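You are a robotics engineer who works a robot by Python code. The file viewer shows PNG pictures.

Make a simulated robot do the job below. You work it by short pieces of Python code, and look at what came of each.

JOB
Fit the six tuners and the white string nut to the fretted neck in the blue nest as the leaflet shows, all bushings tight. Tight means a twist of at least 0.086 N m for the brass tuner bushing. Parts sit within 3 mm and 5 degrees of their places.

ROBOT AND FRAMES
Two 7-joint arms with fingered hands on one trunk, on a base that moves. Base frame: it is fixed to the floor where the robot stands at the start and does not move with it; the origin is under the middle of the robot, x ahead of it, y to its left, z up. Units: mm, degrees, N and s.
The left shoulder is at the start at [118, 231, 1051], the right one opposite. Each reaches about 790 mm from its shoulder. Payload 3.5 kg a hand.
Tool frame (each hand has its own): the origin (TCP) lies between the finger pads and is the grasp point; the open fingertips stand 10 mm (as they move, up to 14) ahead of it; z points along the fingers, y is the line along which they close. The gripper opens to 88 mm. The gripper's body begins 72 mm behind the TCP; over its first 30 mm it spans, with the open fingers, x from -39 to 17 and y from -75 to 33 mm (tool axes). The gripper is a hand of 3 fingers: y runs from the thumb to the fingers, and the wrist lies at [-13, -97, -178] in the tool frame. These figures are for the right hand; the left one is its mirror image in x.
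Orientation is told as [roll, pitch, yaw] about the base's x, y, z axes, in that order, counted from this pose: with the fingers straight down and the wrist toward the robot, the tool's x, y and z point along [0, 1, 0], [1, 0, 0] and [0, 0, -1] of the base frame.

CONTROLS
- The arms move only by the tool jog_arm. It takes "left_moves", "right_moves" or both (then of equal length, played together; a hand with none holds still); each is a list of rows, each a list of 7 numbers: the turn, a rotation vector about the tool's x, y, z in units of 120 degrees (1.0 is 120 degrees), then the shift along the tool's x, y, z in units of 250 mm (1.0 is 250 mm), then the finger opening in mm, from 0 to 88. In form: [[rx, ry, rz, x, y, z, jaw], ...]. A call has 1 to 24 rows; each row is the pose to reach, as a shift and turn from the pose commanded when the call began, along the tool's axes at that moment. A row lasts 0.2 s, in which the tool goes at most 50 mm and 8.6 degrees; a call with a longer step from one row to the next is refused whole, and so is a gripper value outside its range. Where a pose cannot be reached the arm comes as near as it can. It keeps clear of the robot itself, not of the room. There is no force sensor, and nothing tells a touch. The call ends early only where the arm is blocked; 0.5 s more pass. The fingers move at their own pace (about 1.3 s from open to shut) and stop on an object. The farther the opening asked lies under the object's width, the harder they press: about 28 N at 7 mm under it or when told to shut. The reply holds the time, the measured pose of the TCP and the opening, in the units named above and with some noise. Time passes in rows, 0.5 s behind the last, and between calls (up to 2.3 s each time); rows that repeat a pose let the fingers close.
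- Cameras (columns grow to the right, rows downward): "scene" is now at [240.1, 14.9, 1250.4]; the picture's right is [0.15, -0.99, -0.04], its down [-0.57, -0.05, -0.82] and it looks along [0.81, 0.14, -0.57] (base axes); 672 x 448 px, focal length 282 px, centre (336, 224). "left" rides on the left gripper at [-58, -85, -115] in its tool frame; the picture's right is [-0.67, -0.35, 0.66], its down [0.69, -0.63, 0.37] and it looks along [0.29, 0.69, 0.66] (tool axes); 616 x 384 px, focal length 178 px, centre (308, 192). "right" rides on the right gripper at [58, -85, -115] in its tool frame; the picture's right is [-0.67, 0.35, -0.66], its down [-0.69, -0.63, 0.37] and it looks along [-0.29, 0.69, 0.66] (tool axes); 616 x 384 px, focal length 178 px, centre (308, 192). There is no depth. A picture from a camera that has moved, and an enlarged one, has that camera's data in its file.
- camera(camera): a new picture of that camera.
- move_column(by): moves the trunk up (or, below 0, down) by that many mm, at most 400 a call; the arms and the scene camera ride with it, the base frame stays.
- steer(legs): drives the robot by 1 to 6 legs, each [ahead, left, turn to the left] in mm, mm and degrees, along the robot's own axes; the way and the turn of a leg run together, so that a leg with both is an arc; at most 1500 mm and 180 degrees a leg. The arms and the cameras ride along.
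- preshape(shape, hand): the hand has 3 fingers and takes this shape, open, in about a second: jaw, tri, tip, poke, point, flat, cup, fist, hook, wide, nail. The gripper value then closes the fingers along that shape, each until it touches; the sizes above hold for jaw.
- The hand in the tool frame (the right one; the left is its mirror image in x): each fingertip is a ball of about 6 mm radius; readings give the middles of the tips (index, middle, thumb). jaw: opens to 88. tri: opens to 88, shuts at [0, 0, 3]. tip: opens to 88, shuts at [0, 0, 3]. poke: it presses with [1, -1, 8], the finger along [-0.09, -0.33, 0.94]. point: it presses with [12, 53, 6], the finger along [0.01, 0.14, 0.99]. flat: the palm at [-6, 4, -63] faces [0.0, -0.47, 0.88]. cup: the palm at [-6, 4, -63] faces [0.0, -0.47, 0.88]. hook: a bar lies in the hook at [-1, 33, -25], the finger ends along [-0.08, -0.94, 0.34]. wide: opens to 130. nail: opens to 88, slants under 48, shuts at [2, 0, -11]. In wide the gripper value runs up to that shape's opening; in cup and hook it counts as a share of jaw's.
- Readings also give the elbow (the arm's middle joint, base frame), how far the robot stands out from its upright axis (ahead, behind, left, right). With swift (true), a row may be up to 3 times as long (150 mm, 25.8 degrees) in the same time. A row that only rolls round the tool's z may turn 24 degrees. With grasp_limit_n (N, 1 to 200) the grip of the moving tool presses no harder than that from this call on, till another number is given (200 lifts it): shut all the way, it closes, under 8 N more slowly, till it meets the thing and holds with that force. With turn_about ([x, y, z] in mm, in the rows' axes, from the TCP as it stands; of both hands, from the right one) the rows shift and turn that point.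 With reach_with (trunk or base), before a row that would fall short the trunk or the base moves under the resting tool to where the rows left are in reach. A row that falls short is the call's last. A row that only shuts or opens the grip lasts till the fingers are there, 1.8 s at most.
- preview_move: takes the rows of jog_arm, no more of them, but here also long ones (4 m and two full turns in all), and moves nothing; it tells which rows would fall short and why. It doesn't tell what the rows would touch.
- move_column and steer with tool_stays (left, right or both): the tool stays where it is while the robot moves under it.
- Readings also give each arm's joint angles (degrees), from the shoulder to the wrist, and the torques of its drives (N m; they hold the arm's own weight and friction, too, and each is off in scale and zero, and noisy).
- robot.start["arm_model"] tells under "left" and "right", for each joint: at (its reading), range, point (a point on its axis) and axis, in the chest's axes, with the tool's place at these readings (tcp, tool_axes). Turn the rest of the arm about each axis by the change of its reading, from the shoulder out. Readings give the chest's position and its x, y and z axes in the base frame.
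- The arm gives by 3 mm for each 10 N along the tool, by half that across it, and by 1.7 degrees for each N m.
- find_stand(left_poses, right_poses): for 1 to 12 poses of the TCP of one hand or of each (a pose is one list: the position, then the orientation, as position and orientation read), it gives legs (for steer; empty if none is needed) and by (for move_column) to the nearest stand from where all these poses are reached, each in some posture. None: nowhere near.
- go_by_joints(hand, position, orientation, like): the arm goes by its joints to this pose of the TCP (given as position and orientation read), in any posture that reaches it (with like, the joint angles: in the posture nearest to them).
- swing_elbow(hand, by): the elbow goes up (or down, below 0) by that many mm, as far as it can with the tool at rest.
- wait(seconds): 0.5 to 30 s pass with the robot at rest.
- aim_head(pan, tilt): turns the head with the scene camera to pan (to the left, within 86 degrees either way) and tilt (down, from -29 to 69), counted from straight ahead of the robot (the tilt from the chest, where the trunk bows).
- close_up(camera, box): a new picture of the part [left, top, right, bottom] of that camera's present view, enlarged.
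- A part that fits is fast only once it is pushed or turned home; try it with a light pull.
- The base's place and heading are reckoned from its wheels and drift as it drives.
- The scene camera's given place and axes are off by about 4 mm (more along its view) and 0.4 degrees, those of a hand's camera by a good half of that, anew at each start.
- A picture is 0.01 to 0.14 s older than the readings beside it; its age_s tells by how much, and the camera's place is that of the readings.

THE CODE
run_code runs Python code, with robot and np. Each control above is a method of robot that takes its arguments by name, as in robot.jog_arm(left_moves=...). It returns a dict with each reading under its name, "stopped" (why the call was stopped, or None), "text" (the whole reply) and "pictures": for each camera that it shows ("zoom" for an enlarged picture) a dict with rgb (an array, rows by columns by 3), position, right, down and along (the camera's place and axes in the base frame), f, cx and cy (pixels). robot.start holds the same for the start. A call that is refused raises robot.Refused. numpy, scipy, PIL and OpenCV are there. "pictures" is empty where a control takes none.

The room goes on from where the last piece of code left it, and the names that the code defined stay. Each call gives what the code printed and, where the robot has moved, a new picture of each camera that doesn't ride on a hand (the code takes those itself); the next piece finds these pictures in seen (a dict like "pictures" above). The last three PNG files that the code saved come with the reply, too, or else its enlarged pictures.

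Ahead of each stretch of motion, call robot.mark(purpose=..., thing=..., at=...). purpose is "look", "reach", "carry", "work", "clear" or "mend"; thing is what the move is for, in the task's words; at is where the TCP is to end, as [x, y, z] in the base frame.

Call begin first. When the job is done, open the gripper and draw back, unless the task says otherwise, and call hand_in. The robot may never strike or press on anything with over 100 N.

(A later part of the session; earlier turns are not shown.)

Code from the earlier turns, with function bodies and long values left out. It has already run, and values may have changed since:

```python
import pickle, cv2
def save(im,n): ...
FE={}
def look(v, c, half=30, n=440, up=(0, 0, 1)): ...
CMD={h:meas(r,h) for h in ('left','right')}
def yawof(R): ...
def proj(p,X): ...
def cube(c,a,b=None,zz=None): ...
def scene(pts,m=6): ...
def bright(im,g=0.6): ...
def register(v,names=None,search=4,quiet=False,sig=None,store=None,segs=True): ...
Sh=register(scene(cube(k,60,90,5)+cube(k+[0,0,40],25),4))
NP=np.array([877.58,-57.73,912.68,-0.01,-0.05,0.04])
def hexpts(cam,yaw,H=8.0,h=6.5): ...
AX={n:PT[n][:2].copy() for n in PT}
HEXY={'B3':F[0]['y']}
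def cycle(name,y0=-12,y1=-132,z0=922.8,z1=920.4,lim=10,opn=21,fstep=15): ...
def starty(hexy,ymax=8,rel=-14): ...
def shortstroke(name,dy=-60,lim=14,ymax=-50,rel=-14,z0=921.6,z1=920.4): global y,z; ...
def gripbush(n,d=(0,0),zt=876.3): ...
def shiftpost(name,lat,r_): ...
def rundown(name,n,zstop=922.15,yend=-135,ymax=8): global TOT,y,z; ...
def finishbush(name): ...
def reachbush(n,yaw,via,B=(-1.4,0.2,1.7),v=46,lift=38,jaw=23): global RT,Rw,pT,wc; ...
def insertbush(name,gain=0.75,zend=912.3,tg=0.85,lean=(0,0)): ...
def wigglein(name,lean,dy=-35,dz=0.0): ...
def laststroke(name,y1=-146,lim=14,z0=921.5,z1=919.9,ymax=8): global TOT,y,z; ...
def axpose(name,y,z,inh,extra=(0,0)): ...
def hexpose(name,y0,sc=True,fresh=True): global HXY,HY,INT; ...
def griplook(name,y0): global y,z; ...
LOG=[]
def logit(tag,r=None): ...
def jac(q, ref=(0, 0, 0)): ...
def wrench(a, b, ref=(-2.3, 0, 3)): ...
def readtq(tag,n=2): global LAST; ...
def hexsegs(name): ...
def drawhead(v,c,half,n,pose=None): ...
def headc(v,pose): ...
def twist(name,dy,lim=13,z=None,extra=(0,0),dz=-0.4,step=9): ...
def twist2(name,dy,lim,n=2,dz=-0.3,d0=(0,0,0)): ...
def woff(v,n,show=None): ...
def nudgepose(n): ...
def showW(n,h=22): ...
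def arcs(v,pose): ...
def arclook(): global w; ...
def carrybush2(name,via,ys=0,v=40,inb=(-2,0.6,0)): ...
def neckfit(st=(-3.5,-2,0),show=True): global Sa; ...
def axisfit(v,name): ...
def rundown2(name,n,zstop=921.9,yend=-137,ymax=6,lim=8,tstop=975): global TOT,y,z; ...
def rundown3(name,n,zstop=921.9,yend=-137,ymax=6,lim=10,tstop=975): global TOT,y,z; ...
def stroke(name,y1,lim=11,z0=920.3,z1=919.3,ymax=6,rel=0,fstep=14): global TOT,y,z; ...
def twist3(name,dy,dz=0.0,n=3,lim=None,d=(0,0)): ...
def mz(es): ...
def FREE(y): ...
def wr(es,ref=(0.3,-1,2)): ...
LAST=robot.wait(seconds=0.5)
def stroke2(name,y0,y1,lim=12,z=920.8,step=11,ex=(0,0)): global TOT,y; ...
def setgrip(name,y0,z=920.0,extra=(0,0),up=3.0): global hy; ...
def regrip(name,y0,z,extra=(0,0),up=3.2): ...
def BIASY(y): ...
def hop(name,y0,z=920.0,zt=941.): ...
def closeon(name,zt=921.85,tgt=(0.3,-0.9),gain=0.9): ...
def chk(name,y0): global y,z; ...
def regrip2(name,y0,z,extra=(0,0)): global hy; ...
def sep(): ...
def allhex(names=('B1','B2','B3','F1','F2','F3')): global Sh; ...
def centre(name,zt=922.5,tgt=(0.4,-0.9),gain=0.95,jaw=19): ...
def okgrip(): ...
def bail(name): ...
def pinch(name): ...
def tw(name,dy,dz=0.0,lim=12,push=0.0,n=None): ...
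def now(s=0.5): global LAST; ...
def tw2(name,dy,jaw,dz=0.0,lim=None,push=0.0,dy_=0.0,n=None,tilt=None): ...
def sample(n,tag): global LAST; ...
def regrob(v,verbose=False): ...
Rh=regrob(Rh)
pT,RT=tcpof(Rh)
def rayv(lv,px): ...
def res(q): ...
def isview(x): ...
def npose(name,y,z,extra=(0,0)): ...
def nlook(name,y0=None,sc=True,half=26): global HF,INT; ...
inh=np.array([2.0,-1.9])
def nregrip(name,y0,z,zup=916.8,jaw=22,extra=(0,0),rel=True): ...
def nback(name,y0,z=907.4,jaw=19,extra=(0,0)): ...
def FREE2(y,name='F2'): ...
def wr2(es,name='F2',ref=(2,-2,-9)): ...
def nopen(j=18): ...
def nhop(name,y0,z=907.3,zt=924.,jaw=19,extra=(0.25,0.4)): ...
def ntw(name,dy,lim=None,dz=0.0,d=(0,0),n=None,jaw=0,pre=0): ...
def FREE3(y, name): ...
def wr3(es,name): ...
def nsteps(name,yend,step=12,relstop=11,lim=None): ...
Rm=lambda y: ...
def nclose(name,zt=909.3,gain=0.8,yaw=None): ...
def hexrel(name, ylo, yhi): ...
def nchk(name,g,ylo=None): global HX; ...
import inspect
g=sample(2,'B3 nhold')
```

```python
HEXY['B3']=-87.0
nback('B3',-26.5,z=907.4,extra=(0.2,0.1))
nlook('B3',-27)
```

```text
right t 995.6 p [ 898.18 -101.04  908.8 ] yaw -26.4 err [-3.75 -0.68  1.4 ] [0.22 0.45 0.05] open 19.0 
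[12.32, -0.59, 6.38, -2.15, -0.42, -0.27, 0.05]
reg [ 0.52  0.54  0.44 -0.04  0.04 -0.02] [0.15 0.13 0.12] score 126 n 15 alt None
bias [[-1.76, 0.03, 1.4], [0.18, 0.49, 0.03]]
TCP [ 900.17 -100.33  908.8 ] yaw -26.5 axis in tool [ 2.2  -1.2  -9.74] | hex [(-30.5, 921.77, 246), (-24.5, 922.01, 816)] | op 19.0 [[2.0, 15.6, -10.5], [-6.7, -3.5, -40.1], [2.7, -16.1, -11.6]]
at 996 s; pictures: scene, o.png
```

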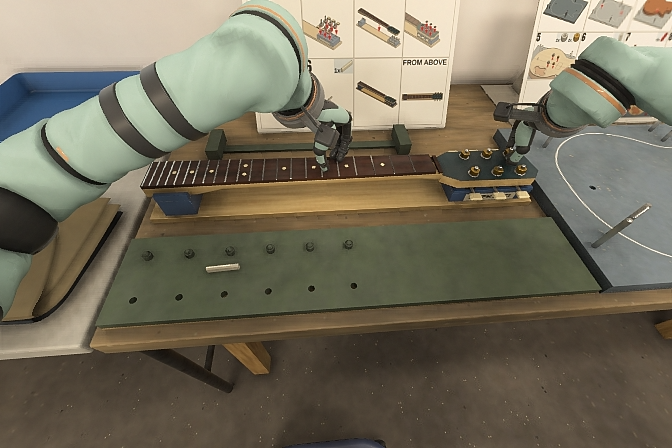

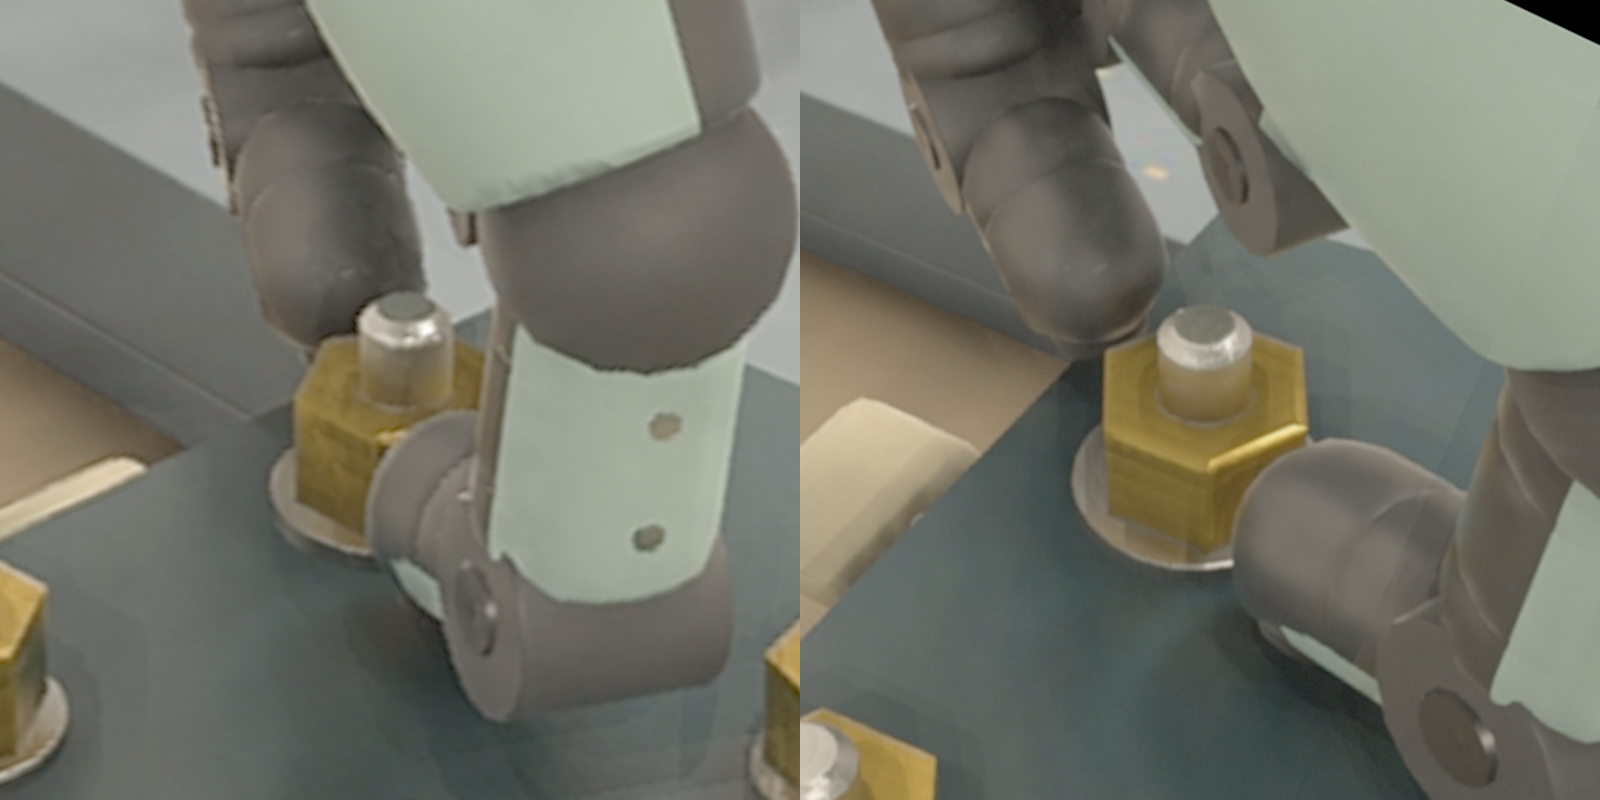

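```python
ok=nclose('B3')
if ok:
    ntw('B3',-1,dz=904.9-CMD['right'][0][2],n=2)
    ntw('B3',-16,lim=14,pre=2,n=3)
    g=sample(1,'B3 nhold');nchk('B3',g)
```

```text
right t 997.1 p [899.19 -98.91 910.4 ] yaw -26.6 err [-3.31  1.55  2.58] [ 0.09  0.4  -0.05] open 8.5 
   closed [[3.0, 9.2, -9.9], [-6.8, -3.0, -43.8], [1.8, -12.5, -11.3]] sep 21.7 OK
right t 997.8 p [ 900.16 -100.25  908.9 ] yaw -27.4 err [-2.3   0.22  4.  ] [0.32 0.17 0.16] open 8.5 
    [[3.0, 9.2, -9.9], [1.8, -12.5, -11.3]] sep 21.7 [8.8, -1.54, 4.93, 0.37, 0.5, 0.09, -0.04]
right t 999.1 p [899.88 -99.28 909.4 ] yaw -43.0 err [-2.01  1.16  4.5 ] [0.14 0.   0.55] open 6.6 
    [[4.1, 7.3, -11.4], [0.2, -11.0, -12.1]] sep 18.3 [10.01, -1.18, 5.01, -1.0, 0.37, -0.09, 0.01]
B3 nhold mean [10.39  -1.02   4.865 -0.845  0.345 -0.045  0.03 ] sd [0.537 0.226 0.205 0.219 0.035 0.064 0.028]
    [[4.1, 7.3, -11.4], [0.2, -11.0, -12.1]] sep 18.3 op 6.6 z [899.9 -99.3 909.4]
reg [ 0.57 -1.   -0.15 -0.12  0.05 -0.03] [0.15 0.12 0.08] score 136 n 15 alt None
bias [[-0.9, 0.52, 4.48], [0.03, 0.05, 0.42]]
TCP [900.99 -99.92 909.38] yaw -43.1 axis in tool [ 0.84 -2.04 -9.19] | hex [(-29.500000000000007, 921.53, 273)] | op 6.6 [[4.1, 7.3, -11.4], [-6.7, -2.5, -49.0], [0.2, -11.0, -12.1]]
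   ==> hex -30.0 (score 270) rel 13.1 wrench [ 0.779 -1.578  5.612  0.07 ] tips x 4.1 0.2 sep 18.3 TCP z 909.38 gauge 0.057
at 1000 s; pictures: scene, o.png
```

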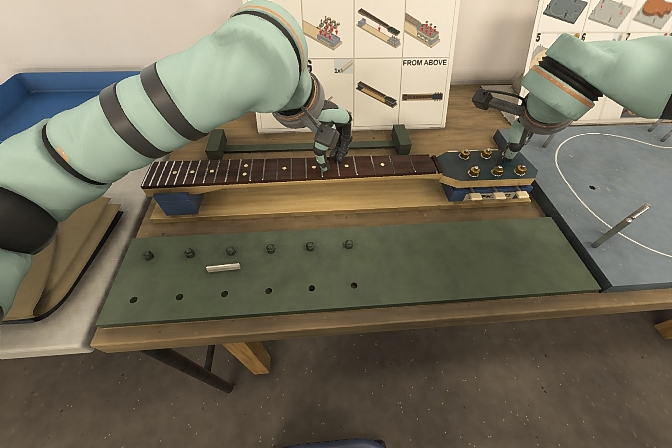

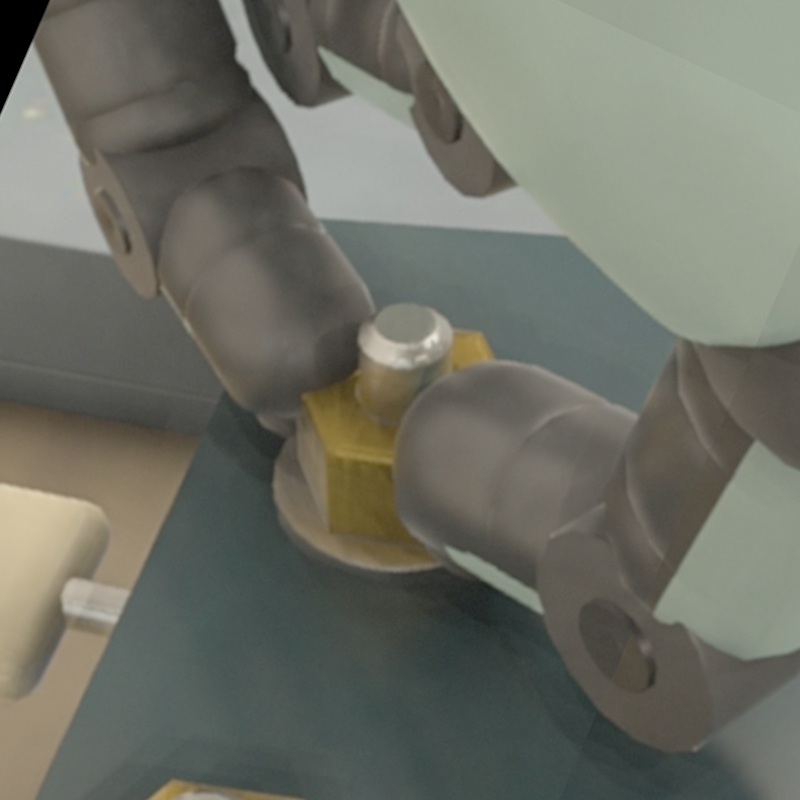

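```python
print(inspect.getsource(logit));print(len(LOG))
for e in LOG[-150:]:
    if 'tag' in e: pass
print(LOG[-1].keys())
for e in LOG[-175:]:
    k=[v for v in e.values() if isinstance(v,str)][0]
    if 'nhold' in k or 'nfree' in k: continue
    print(k,{kk:(np.round(vv,1).tolist() if not isinstance(vv,str) else '') for kk,vv in e.items() if kk not in('R','q','t','J','tag','chest') and not isinstance(vv,(str,dict))},'yaw %.1f'%yawof(e['R']))
```

```text
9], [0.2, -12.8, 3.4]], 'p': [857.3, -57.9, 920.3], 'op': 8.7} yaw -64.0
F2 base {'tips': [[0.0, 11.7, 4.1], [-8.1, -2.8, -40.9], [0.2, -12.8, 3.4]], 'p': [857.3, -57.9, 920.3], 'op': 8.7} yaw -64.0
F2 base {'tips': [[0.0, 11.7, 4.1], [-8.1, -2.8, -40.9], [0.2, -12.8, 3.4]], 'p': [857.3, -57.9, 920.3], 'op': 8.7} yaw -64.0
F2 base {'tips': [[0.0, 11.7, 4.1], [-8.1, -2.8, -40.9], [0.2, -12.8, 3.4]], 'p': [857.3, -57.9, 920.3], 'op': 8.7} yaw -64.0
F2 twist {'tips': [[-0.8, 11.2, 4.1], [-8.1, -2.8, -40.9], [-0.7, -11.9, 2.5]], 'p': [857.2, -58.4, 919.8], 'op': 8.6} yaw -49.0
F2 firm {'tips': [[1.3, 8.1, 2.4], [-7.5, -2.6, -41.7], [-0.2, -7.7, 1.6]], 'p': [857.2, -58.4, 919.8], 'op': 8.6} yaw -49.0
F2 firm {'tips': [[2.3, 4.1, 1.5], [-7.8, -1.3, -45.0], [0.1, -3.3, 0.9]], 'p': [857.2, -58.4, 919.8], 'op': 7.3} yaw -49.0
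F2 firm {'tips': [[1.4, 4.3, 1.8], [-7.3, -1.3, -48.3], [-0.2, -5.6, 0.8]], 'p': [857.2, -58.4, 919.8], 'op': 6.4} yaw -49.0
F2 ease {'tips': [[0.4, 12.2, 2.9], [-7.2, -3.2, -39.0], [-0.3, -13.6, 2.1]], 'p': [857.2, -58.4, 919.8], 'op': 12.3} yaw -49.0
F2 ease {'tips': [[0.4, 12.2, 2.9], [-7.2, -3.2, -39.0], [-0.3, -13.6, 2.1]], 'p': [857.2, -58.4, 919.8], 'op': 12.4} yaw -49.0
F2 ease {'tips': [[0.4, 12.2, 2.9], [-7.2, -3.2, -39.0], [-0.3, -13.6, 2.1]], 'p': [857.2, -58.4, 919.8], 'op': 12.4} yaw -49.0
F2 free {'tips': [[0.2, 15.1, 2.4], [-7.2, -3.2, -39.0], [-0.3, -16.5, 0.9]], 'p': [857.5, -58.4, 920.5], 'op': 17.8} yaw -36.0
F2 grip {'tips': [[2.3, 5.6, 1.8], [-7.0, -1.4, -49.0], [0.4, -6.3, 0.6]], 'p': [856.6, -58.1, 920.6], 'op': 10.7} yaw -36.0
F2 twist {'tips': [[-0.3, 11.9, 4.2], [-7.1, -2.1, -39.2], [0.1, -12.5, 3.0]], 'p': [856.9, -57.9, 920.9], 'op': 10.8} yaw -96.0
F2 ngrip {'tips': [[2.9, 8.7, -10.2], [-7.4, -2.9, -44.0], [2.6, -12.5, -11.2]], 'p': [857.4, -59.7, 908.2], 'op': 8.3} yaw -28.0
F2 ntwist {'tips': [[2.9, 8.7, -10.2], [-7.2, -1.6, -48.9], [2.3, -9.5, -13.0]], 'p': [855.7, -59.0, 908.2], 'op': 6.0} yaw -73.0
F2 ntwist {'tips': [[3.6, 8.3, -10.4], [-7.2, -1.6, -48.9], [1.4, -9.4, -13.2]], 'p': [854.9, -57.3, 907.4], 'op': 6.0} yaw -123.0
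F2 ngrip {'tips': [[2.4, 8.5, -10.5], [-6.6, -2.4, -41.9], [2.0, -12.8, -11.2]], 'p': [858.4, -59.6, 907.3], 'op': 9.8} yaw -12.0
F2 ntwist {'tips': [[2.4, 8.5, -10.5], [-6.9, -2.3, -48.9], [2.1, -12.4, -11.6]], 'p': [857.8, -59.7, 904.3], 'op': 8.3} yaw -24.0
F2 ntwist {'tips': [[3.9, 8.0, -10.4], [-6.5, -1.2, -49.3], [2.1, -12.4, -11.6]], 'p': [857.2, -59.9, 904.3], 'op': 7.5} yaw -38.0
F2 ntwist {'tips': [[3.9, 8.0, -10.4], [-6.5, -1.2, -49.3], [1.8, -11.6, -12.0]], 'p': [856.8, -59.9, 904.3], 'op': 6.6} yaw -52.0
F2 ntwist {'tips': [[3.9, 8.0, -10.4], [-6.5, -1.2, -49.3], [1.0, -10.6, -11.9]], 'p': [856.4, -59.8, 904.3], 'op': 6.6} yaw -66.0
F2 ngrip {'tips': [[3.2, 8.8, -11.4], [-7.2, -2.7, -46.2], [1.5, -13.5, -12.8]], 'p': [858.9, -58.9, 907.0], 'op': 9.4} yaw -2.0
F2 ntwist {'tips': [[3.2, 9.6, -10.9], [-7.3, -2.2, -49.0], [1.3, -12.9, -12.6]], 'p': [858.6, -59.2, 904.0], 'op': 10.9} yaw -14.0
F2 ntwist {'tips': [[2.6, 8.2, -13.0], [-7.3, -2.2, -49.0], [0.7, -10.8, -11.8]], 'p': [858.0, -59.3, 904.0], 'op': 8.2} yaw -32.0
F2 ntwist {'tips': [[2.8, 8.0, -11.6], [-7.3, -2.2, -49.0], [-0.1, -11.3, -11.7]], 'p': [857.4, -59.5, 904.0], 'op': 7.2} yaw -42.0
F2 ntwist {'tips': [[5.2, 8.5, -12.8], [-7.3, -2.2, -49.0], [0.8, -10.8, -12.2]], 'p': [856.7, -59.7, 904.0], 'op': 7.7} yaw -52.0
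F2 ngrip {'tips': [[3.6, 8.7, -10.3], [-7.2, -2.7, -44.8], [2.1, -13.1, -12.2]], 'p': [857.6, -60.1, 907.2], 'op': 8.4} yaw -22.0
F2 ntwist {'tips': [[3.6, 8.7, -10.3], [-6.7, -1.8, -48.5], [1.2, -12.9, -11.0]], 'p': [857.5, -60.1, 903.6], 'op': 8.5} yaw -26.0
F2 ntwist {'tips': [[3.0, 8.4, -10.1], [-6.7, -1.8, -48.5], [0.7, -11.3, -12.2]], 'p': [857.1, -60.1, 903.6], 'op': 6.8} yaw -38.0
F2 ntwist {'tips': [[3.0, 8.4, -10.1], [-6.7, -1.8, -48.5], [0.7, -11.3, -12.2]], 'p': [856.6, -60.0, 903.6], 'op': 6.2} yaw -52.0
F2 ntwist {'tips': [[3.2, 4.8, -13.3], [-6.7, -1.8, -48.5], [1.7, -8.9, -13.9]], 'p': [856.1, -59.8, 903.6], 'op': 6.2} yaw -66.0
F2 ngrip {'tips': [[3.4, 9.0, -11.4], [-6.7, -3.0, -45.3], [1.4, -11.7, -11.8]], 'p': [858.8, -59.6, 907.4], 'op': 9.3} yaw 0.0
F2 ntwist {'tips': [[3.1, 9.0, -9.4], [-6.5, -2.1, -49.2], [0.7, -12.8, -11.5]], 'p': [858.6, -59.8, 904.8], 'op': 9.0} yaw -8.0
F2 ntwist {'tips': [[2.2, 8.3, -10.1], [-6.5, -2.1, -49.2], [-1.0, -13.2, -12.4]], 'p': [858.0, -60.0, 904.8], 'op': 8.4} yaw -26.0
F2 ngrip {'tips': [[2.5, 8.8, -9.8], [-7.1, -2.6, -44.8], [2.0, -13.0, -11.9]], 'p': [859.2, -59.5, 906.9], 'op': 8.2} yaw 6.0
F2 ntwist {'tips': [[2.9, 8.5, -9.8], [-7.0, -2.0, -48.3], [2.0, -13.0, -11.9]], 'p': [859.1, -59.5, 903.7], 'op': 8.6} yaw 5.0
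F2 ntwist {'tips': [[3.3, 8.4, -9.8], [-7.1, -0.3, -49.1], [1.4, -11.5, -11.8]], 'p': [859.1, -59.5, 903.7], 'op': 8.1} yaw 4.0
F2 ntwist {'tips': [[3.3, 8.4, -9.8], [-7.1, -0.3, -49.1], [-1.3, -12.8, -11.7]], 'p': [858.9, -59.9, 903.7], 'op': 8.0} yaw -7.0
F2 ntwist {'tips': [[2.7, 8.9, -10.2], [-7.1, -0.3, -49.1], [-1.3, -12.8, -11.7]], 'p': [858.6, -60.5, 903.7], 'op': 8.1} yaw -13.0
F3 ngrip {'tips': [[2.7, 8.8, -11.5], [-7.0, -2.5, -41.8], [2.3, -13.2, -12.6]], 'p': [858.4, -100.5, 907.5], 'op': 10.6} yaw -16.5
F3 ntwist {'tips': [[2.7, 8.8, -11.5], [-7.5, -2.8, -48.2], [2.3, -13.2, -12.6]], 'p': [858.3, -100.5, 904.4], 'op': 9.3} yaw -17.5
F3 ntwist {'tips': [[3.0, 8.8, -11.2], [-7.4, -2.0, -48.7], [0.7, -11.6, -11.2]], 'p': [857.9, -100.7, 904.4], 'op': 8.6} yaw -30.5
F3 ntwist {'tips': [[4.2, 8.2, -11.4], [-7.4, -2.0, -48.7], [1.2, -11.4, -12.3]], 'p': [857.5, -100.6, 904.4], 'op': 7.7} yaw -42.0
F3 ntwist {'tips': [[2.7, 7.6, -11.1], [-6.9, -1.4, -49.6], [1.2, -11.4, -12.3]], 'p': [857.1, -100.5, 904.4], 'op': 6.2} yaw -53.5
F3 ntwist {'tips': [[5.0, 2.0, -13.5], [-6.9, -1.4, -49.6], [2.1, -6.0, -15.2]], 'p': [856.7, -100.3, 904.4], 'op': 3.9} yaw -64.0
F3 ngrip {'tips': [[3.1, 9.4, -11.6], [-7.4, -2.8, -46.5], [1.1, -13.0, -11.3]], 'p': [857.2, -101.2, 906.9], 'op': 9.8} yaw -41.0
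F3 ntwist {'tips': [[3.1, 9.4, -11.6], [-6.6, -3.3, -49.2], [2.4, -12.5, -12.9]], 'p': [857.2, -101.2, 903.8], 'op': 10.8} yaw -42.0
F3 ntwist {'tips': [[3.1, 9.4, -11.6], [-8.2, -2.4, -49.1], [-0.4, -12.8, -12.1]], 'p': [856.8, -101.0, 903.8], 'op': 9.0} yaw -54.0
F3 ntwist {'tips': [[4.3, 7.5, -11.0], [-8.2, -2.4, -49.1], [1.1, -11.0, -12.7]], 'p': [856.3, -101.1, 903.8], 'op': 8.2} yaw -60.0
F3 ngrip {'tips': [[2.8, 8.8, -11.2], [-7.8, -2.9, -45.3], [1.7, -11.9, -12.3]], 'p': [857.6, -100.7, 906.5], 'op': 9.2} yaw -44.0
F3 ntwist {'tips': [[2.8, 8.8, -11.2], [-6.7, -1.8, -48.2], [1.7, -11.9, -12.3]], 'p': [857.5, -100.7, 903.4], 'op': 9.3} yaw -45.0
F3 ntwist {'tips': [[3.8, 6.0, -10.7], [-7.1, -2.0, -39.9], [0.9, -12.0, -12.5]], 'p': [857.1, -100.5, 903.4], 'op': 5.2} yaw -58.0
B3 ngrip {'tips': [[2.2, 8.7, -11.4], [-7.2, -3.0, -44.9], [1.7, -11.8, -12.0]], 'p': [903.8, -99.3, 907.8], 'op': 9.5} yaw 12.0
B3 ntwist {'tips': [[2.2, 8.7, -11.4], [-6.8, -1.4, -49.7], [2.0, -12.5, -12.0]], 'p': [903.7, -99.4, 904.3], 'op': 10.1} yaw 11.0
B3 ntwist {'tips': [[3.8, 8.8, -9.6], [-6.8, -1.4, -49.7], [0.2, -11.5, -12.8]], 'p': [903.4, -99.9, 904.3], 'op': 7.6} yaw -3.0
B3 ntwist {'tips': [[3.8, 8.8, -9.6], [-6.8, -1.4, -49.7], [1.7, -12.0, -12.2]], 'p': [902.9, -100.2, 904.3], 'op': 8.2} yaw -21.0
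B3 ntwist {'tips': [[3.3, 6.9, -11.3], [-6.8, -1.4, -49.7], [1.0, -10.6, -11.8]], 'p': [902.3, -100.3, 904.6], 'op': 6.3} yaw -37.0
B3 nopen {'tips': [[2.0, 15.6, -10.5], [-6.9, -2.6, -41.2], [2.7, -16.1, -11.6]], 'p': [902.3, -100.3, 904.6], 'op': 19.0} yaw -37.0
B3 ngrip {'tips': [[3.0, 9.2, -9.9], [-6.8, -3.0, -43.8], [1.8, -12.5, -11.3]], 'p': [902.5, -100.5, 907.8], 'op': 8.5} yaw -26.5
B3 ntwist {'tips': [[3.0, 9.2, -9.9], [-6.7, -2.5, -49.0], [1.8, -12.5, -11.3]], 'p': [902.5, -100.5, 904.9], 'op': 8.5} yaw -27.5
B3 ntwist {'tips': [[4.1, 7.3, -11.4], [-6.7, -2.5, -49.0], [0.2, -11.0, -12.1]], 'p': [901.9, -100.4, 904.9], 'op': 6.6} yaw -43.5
at 1000 s; pictures: none, as the robot has not moved
```

```python
nopen(19);logit('B3 nopen')
nback('B3',-29,z=907.4,extra=(0.2,0.1))
nlook('B3',-28)
print(hexrel('B3',-45,-15))
ims=[bright(look(Rh,np.r_[AX['B3'],918],14,800)['rgb'],0.55),HF[1]['im']]
save(np.hstack([ims[0],cv2.resize(ims[1],(800,800))]),'o.png')
```

```text
right t 1001.1 p [901.05 -99.57 906.  ] yaw -43.4 err [-0.84  0.88  1.1 ] [0.   0.   0.15] open 19.3 
[[2.1, 16.0, -10.9], [-7.8, -3.4, -40.3], [1.4, -15.9, -12.4]]
right t 1002.3 p [900.51 -98.86 909.8 ] yaw -28.9 err [-1.33  1.51  2.4 ] [-0.04  0.14  0.05] open 19.4 
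[12.24, -0.61, 6.72, -2.33, -0.45, -0.28, 0.02]
reg [ 0.16 -0.68  0.36 -0.07  0.    0.02] [0.13 0.13 0.09] score 169 n 15 alt None
bias [[-1.14, 0.8, 2.32], [-0.11, 0.14, 0.06]]
TCP [900.69 -99.57 909.72] yaw -28.9 axis in tool [ 1.2  -1.35 -8.83] | hex [(-10.5, 922.04, 197), (-27.0, 921.91, 819)] | op 19.4 [[2.1, 16.0, -10.9], [-7.8, -3.4, -40.3], [1.4, -15.9, -12.4]]
(817, -27.0, 921.9400000000003, 1.1102230246251565e-16)
at 1002 s; pictures: scene, o.png
```

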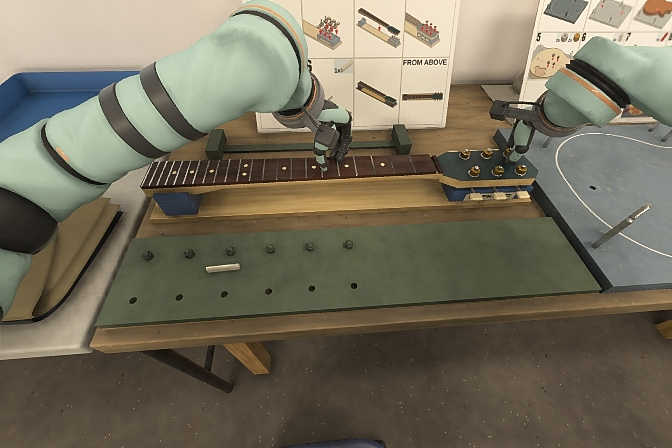

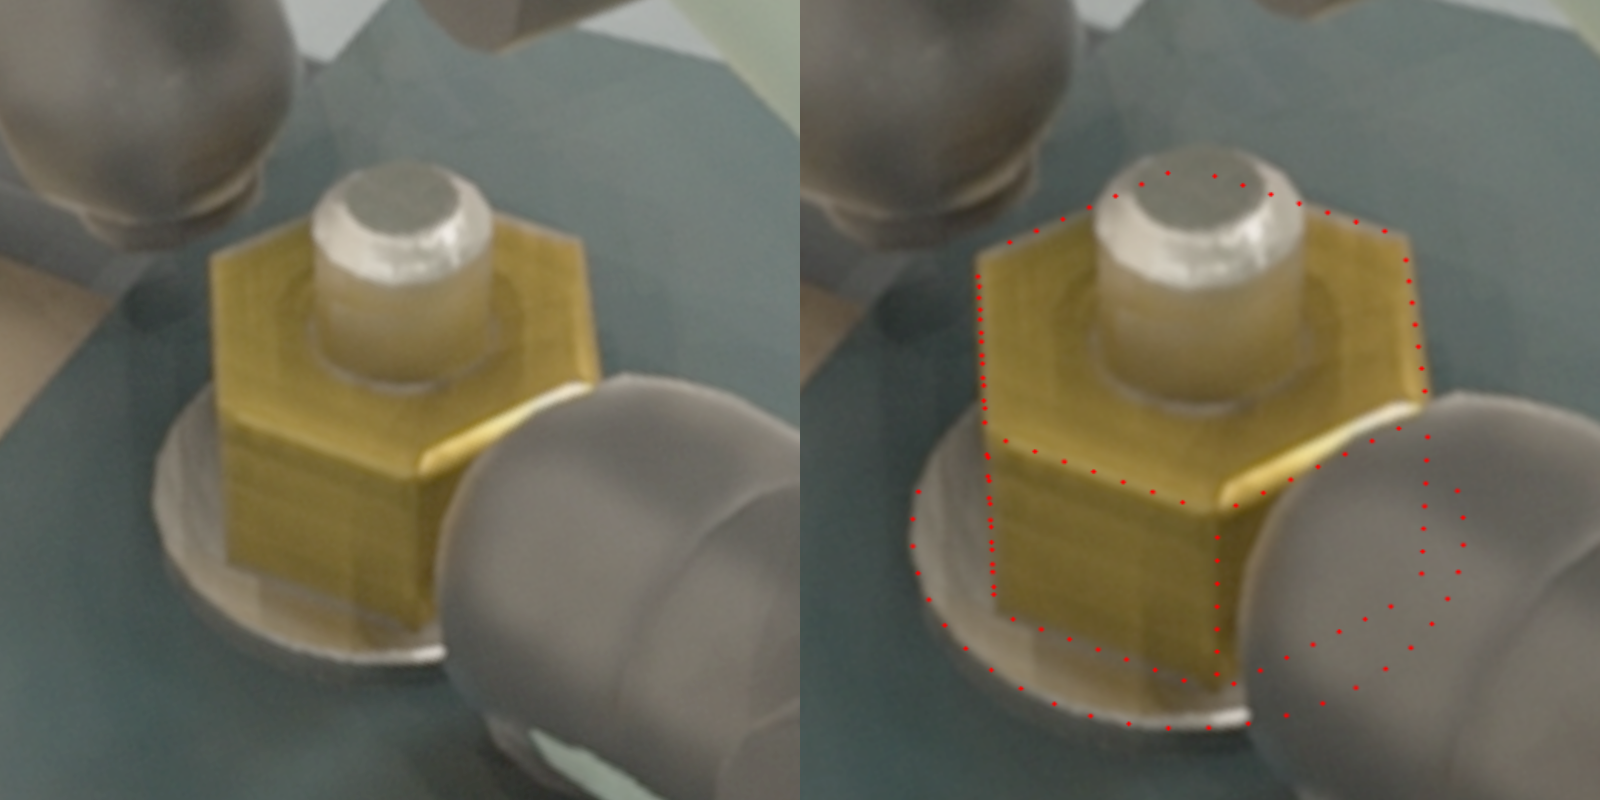

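```python
def drawballs(v,c,half=24,px=900,r=6.0,tips=None):
    lv=look(v,c,half,px);im=bright(lv['rgb'],0.55).copy()
    T=np.array(LAST['right_fingertips'] if tips is None else tips)
    for t in T[[0,2]]:
        p=pT+RT@t;d=p-v['position'];d/=np.linalg.norm(d);a=np.cross(d,[0,0,1]);a/=np.linalg.norm(a);b=np.cross(d,a)
        P=np.array([p+r*(np.cos(s)*a+np.sin(s)*b) for s in np.linspace(0,2*np.pi,40)]+[p])
        for q in proj(lv,P): cv2.circle(im,(int(q[0]),int(q[1])),2,(255,0,0),-1,cv2.LINE_AA)
    return im
c=np.r_[AX['B3'],920]
save(np.hstack([drawballs(Sh,c),drawballs(Rh,c)]),'o.png')
```

```text
at 1002 s; pictures: o.png
```

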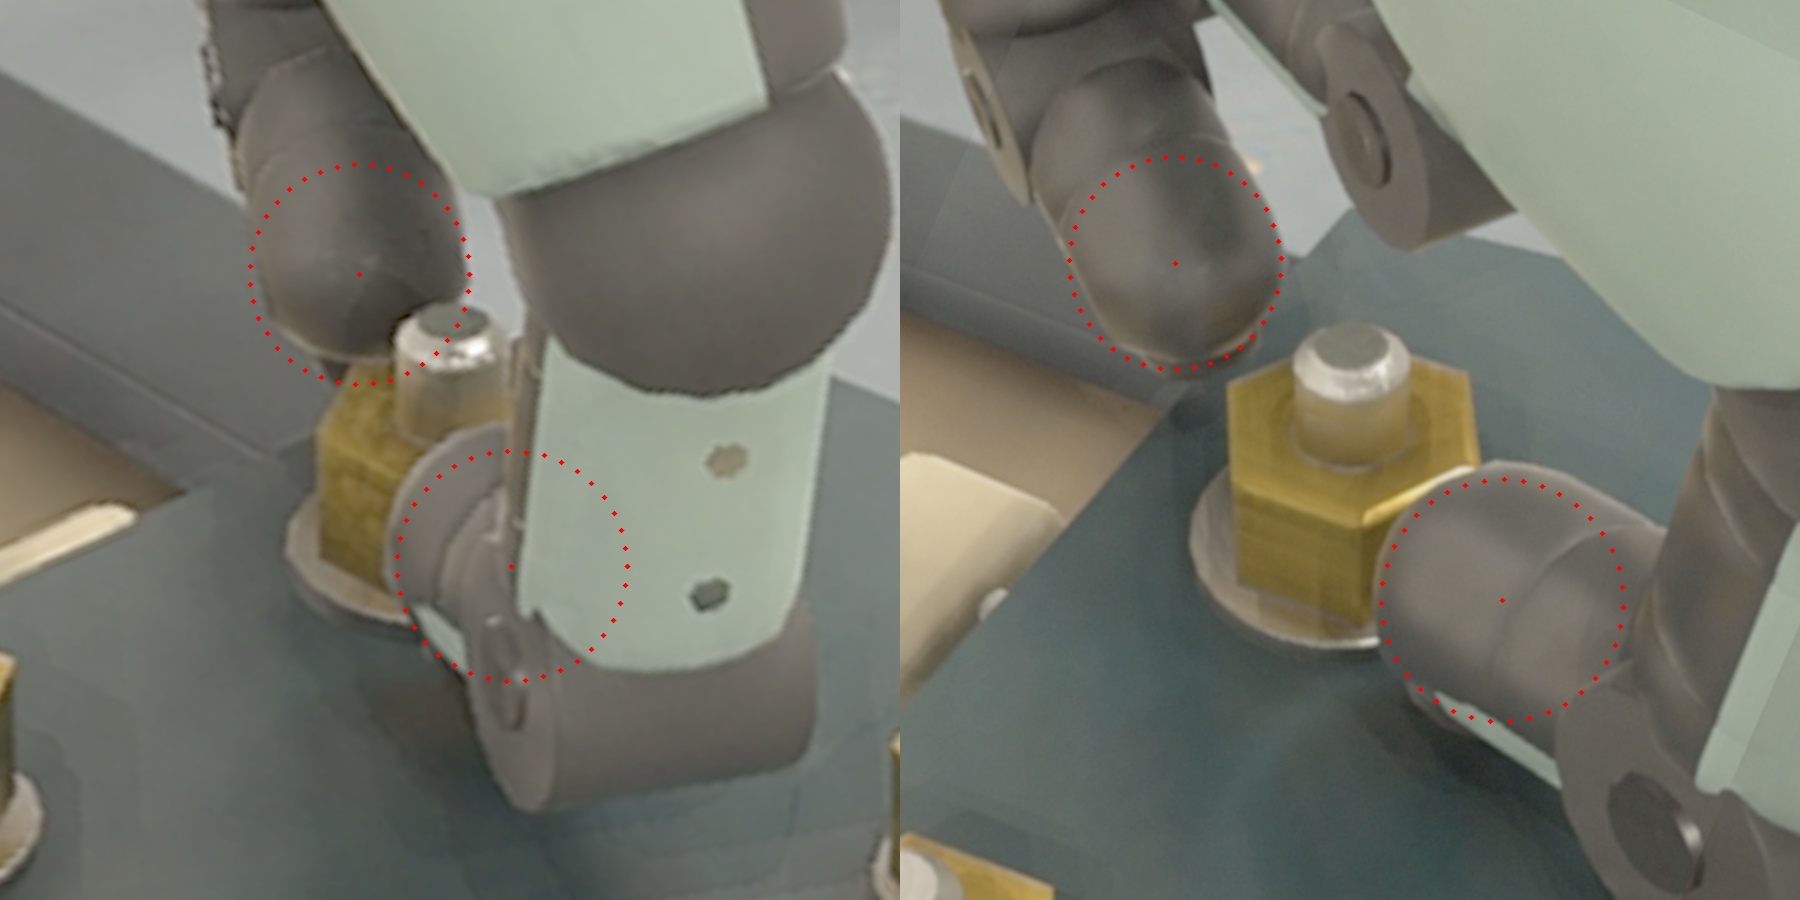

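```python
print(inh);inh=np.array([2.7,-1.9])
ok=nclose('B3',yaw=-26.5,gain=0.9)
if ok:
    ntw('B3',-1,dz=904.0-CMD['right'][0][2],n=2)
    ntw('B3',-11,lim=17,pre=2,n=2,d=(-0.5,0))
    g=sample(1,'B3 nhold');nchk('B3',g)
```

```text
[ 2.  -1.9]
right t 1004.0 p [ 899.21 -101.14  908.8 ] yaw -26.3 err [-2.52  0.65  1.72] [0.13 0.05 0.25] open 8.4 
   closed [[3.2, 9.0, -10.0], [-7.7, -3.6, -46.5], [1.6, -12.7, -11.6]] sep 21.7 OK
right t 1004.7 p [ 900.31 -101.03  908.5 ] yaw -27.2 err [-1.38  0.76  4.5 ] [ 0.09 -0.05  0.35] open 8.6 
    [[3.2, 9.0, -10.0], [1.4, -12.4, -12.3]] sep 21.4 [9.35, -0.27, 3.49, 0.39, 0.47, 0.37, -0.11]
right t 1005.9 p [ 899.41 -101.1   910.5 ] yaw -38.1 err [-1.45  1.02  6.5 ] [ 0.   -0.    0.45] open 6.4 
    [[2.2, 5.4, -12.0], [1.0, -9.5, -12.3]] sep 14.9 [6.02, -0.43, 1.97, 0.96, 1.26, 1.28, -0.11]
B3 nhold mean [ 6.495 -0.32   1.995  1.07   1.32   1.275 -0.135] sd [0.672 0.156 0.035 0.156 0.085 0.007 0.035]
    [[2.8, 7.5, -11.5], [1.0, -9.5, -12.3]] sep 17.0 op 6.3 z [ 899.4 -101.1  910.5]
reg [ 0.37 -0.76 -0.7  -0.15  0.09  0.01] [0.16 0.12 0.09] score 136 n 15 alt None
bias [[-0.45, 0.54, 5.69], [-0.15, 0.09, 0.46]]
TCP [ 900.41 -101.59  909.69] yaw -38.0 axis in tool [ 2.69 -2.52 -8.92] | hex [(-35.00000000000001, 921.45, 293)] | op 6.3 [[2.8, 7.5, -11.5], [-7.4, -2.6, -48.4], [1.0, -9.5, -12.3]]
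   ==> hex -36.0 (score 282) rel 2.0 wrench [-5.343 -6.509  9.494  0.176] tips x 2.8 1.0 sep 17.0 TCP z 909.69 gauge 0.066
at 1006 s; pictures: scene, o.png
```

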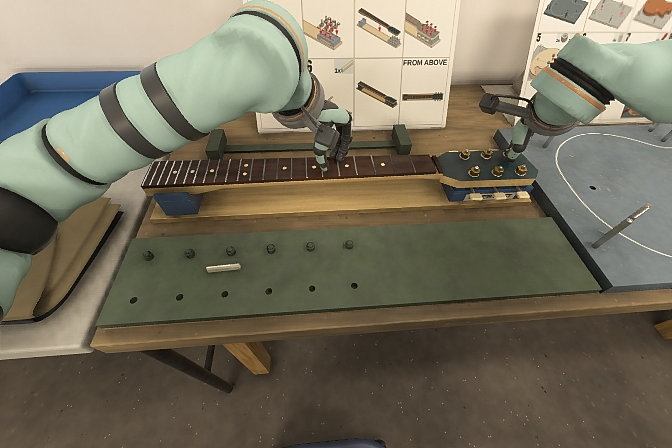

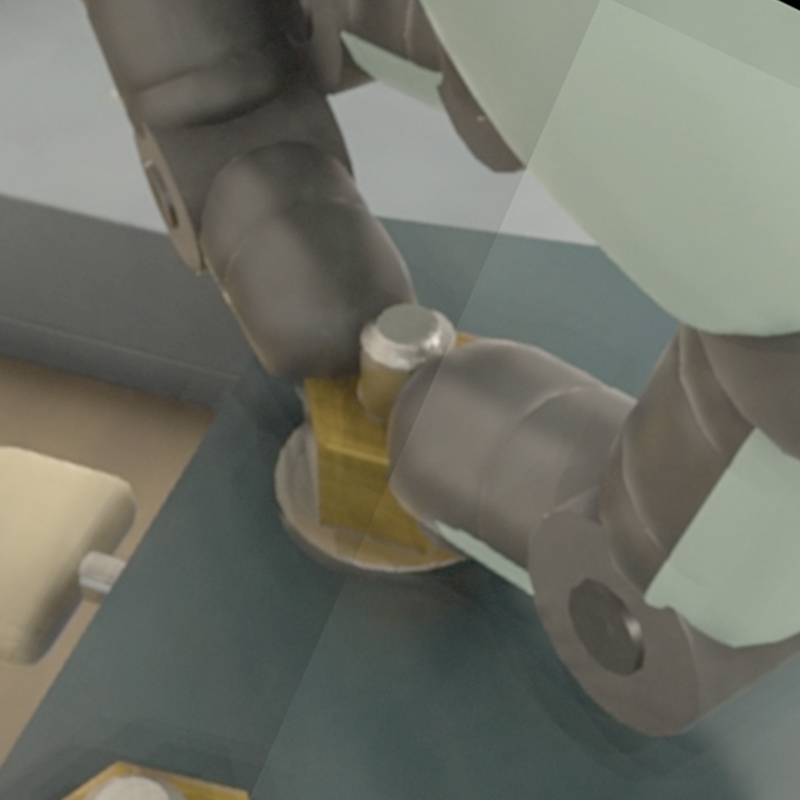

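```python
Sh=register(scene(cube(NP[:3]+[0,5,5],40,85,12)+cube(FE['d7'][1],6)+cube(np.r_[AX['B3'],924],20,20,22),3),quiet=True)
T=np.array(LAST['right_fingertips']);print([(pT+RT@t-np.r_[AX['B3'],921.8]).round(1) for t in T])
c=np.r_[AX['B3'],920]
def drawhex(im,v,c,half,px,y,z=921.8,name='B3'):
    lv=look(v,c,half,px);cc=np.r_[AX[name],z];P,_=hexpts(v['position']-cc,y)
    for q in proj(lv,P[::2]+cc): cv2.circle(im,(int(q[0]),int(q[1])),2,(0,0,255),-1,cv2.LINE_AA)
    return im
save(np.hstack([drawhex(drawballs(v,c,18),v,c,18,900,-32) for v in (Sh,Rh)]),'o.png')
```

```text
[array([ 7.9, -6. , -0.4]), array([-7.3, -6.9, 36.2]), array([-6.6,  3. , -0.2])]
at 1006 s; pictures: o.png
```

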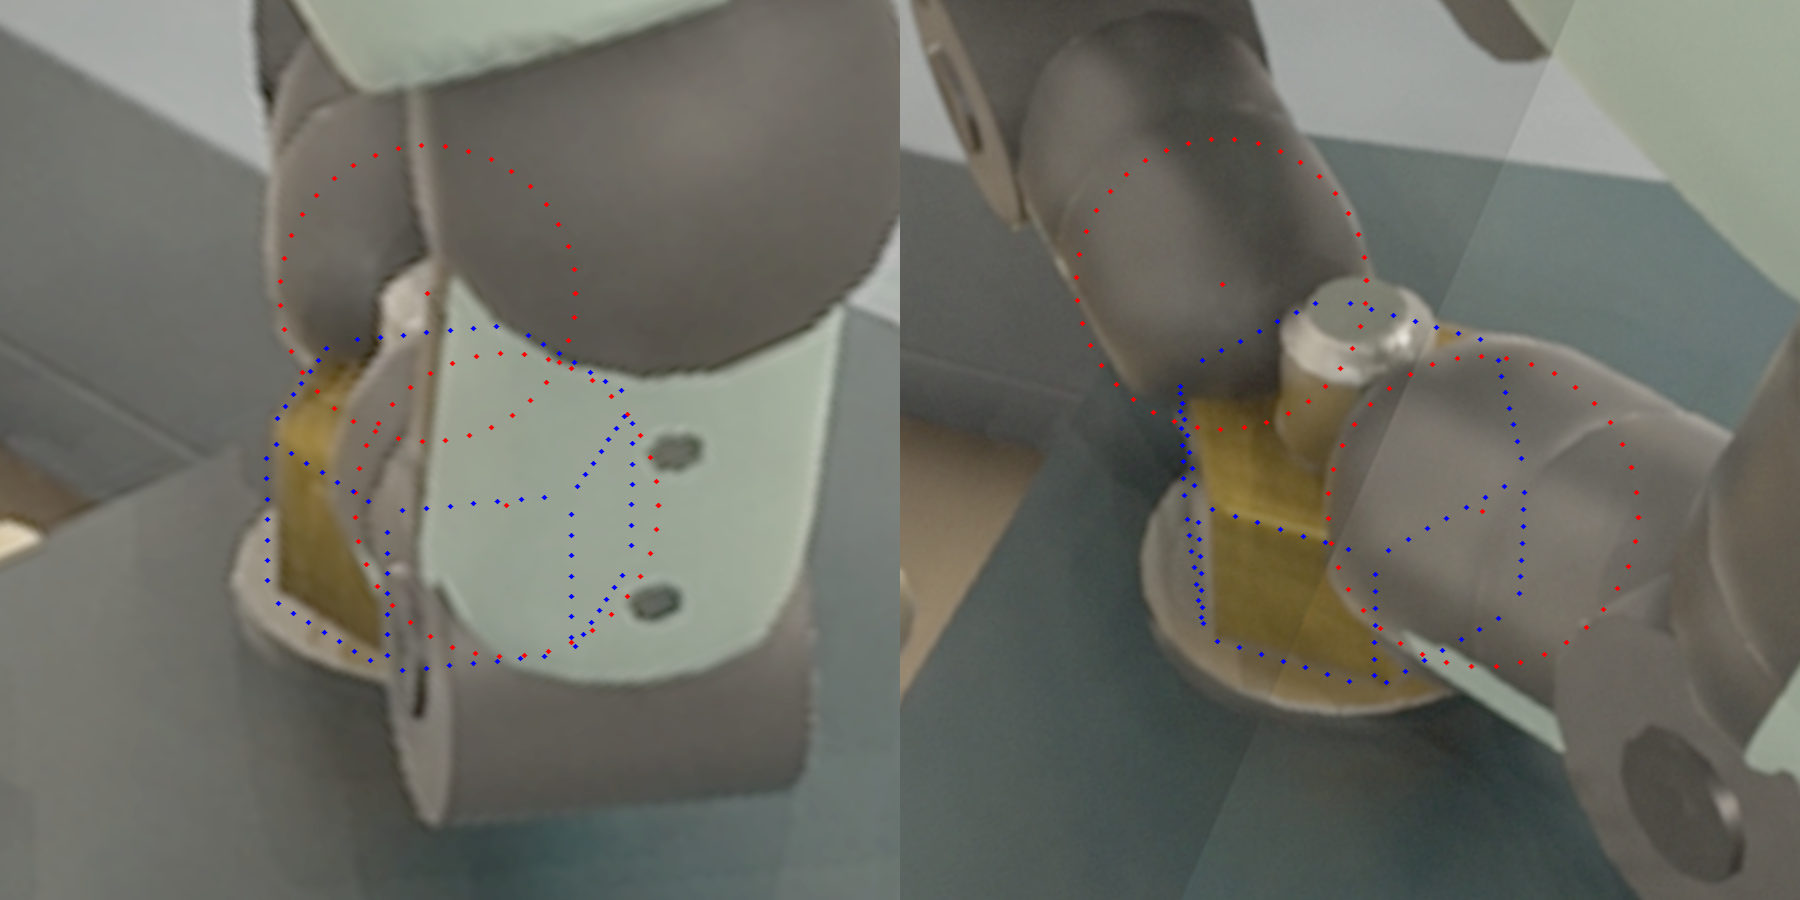

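```python
kc=np.r_[AX['B3']+[22,0],905]
Sload=register(scene(cube(NP[:3]+[0,5,5],40,85,12)+cube(FE['d7'][1],6)+cube(kc,30,20,22),3),quiet=True)
Rload=Rh
nopen(19);logit('B3 nopen')
nlook('B3',-30);print(hexrel('B3',-48,-15))
Sfree=register(scene(cube(NP[:3]+[0,5,5],40,85,12)+cube(FE['d7'][1],6)+cube(kc,30,20,22),3),quiet=True)
ims=[bright(ortho_,0.6) for ortho_ in [look(v,kc,32,700)['rgb'] for v in (Sload,Sfree,Rload,Rh)]]
save(np.vstack([np.hstack(ims[:2]),np.hstack(ims[2:])]),'o2.png')
```

```text
right t 1007.8 p [ 898.56 -101.47  907.6 ] yaw -38.5 err [-2.3   0.65  3.6 ] [-0.02  0.14  0.05] open 18.3 
[[2.0, 15.9, -10.0], [-7.2, -2.9, -40.4], [2.5, -16.9, -11.2]]
reg [ 0.03 -0.53 -1.2  -0.14  0.05  0.16] [0.15 0.11 0.08] score 157 n 15 alt None
bias [[-1.87, 0.07, 2.57], [-0.16, 0.2, 0.21]]
TCP [ 899.   -102.06  906.57] yaw -38.3 axis in tool [  3.9   -1.62 -12.01] | hex [(-31.5, 921.77, 251), (-30.5, 921.9, 783)] | op 18.3 [[2.0, 15.9, -10.0], [-7.2, -2.9, -40.4], [2.5, -16.9, -11.2]]
(783, -31.0, 921.8600000000002, 1.1102230246251565e-16)
at 1008 s; pictures: scene, o.png, o2.png
```

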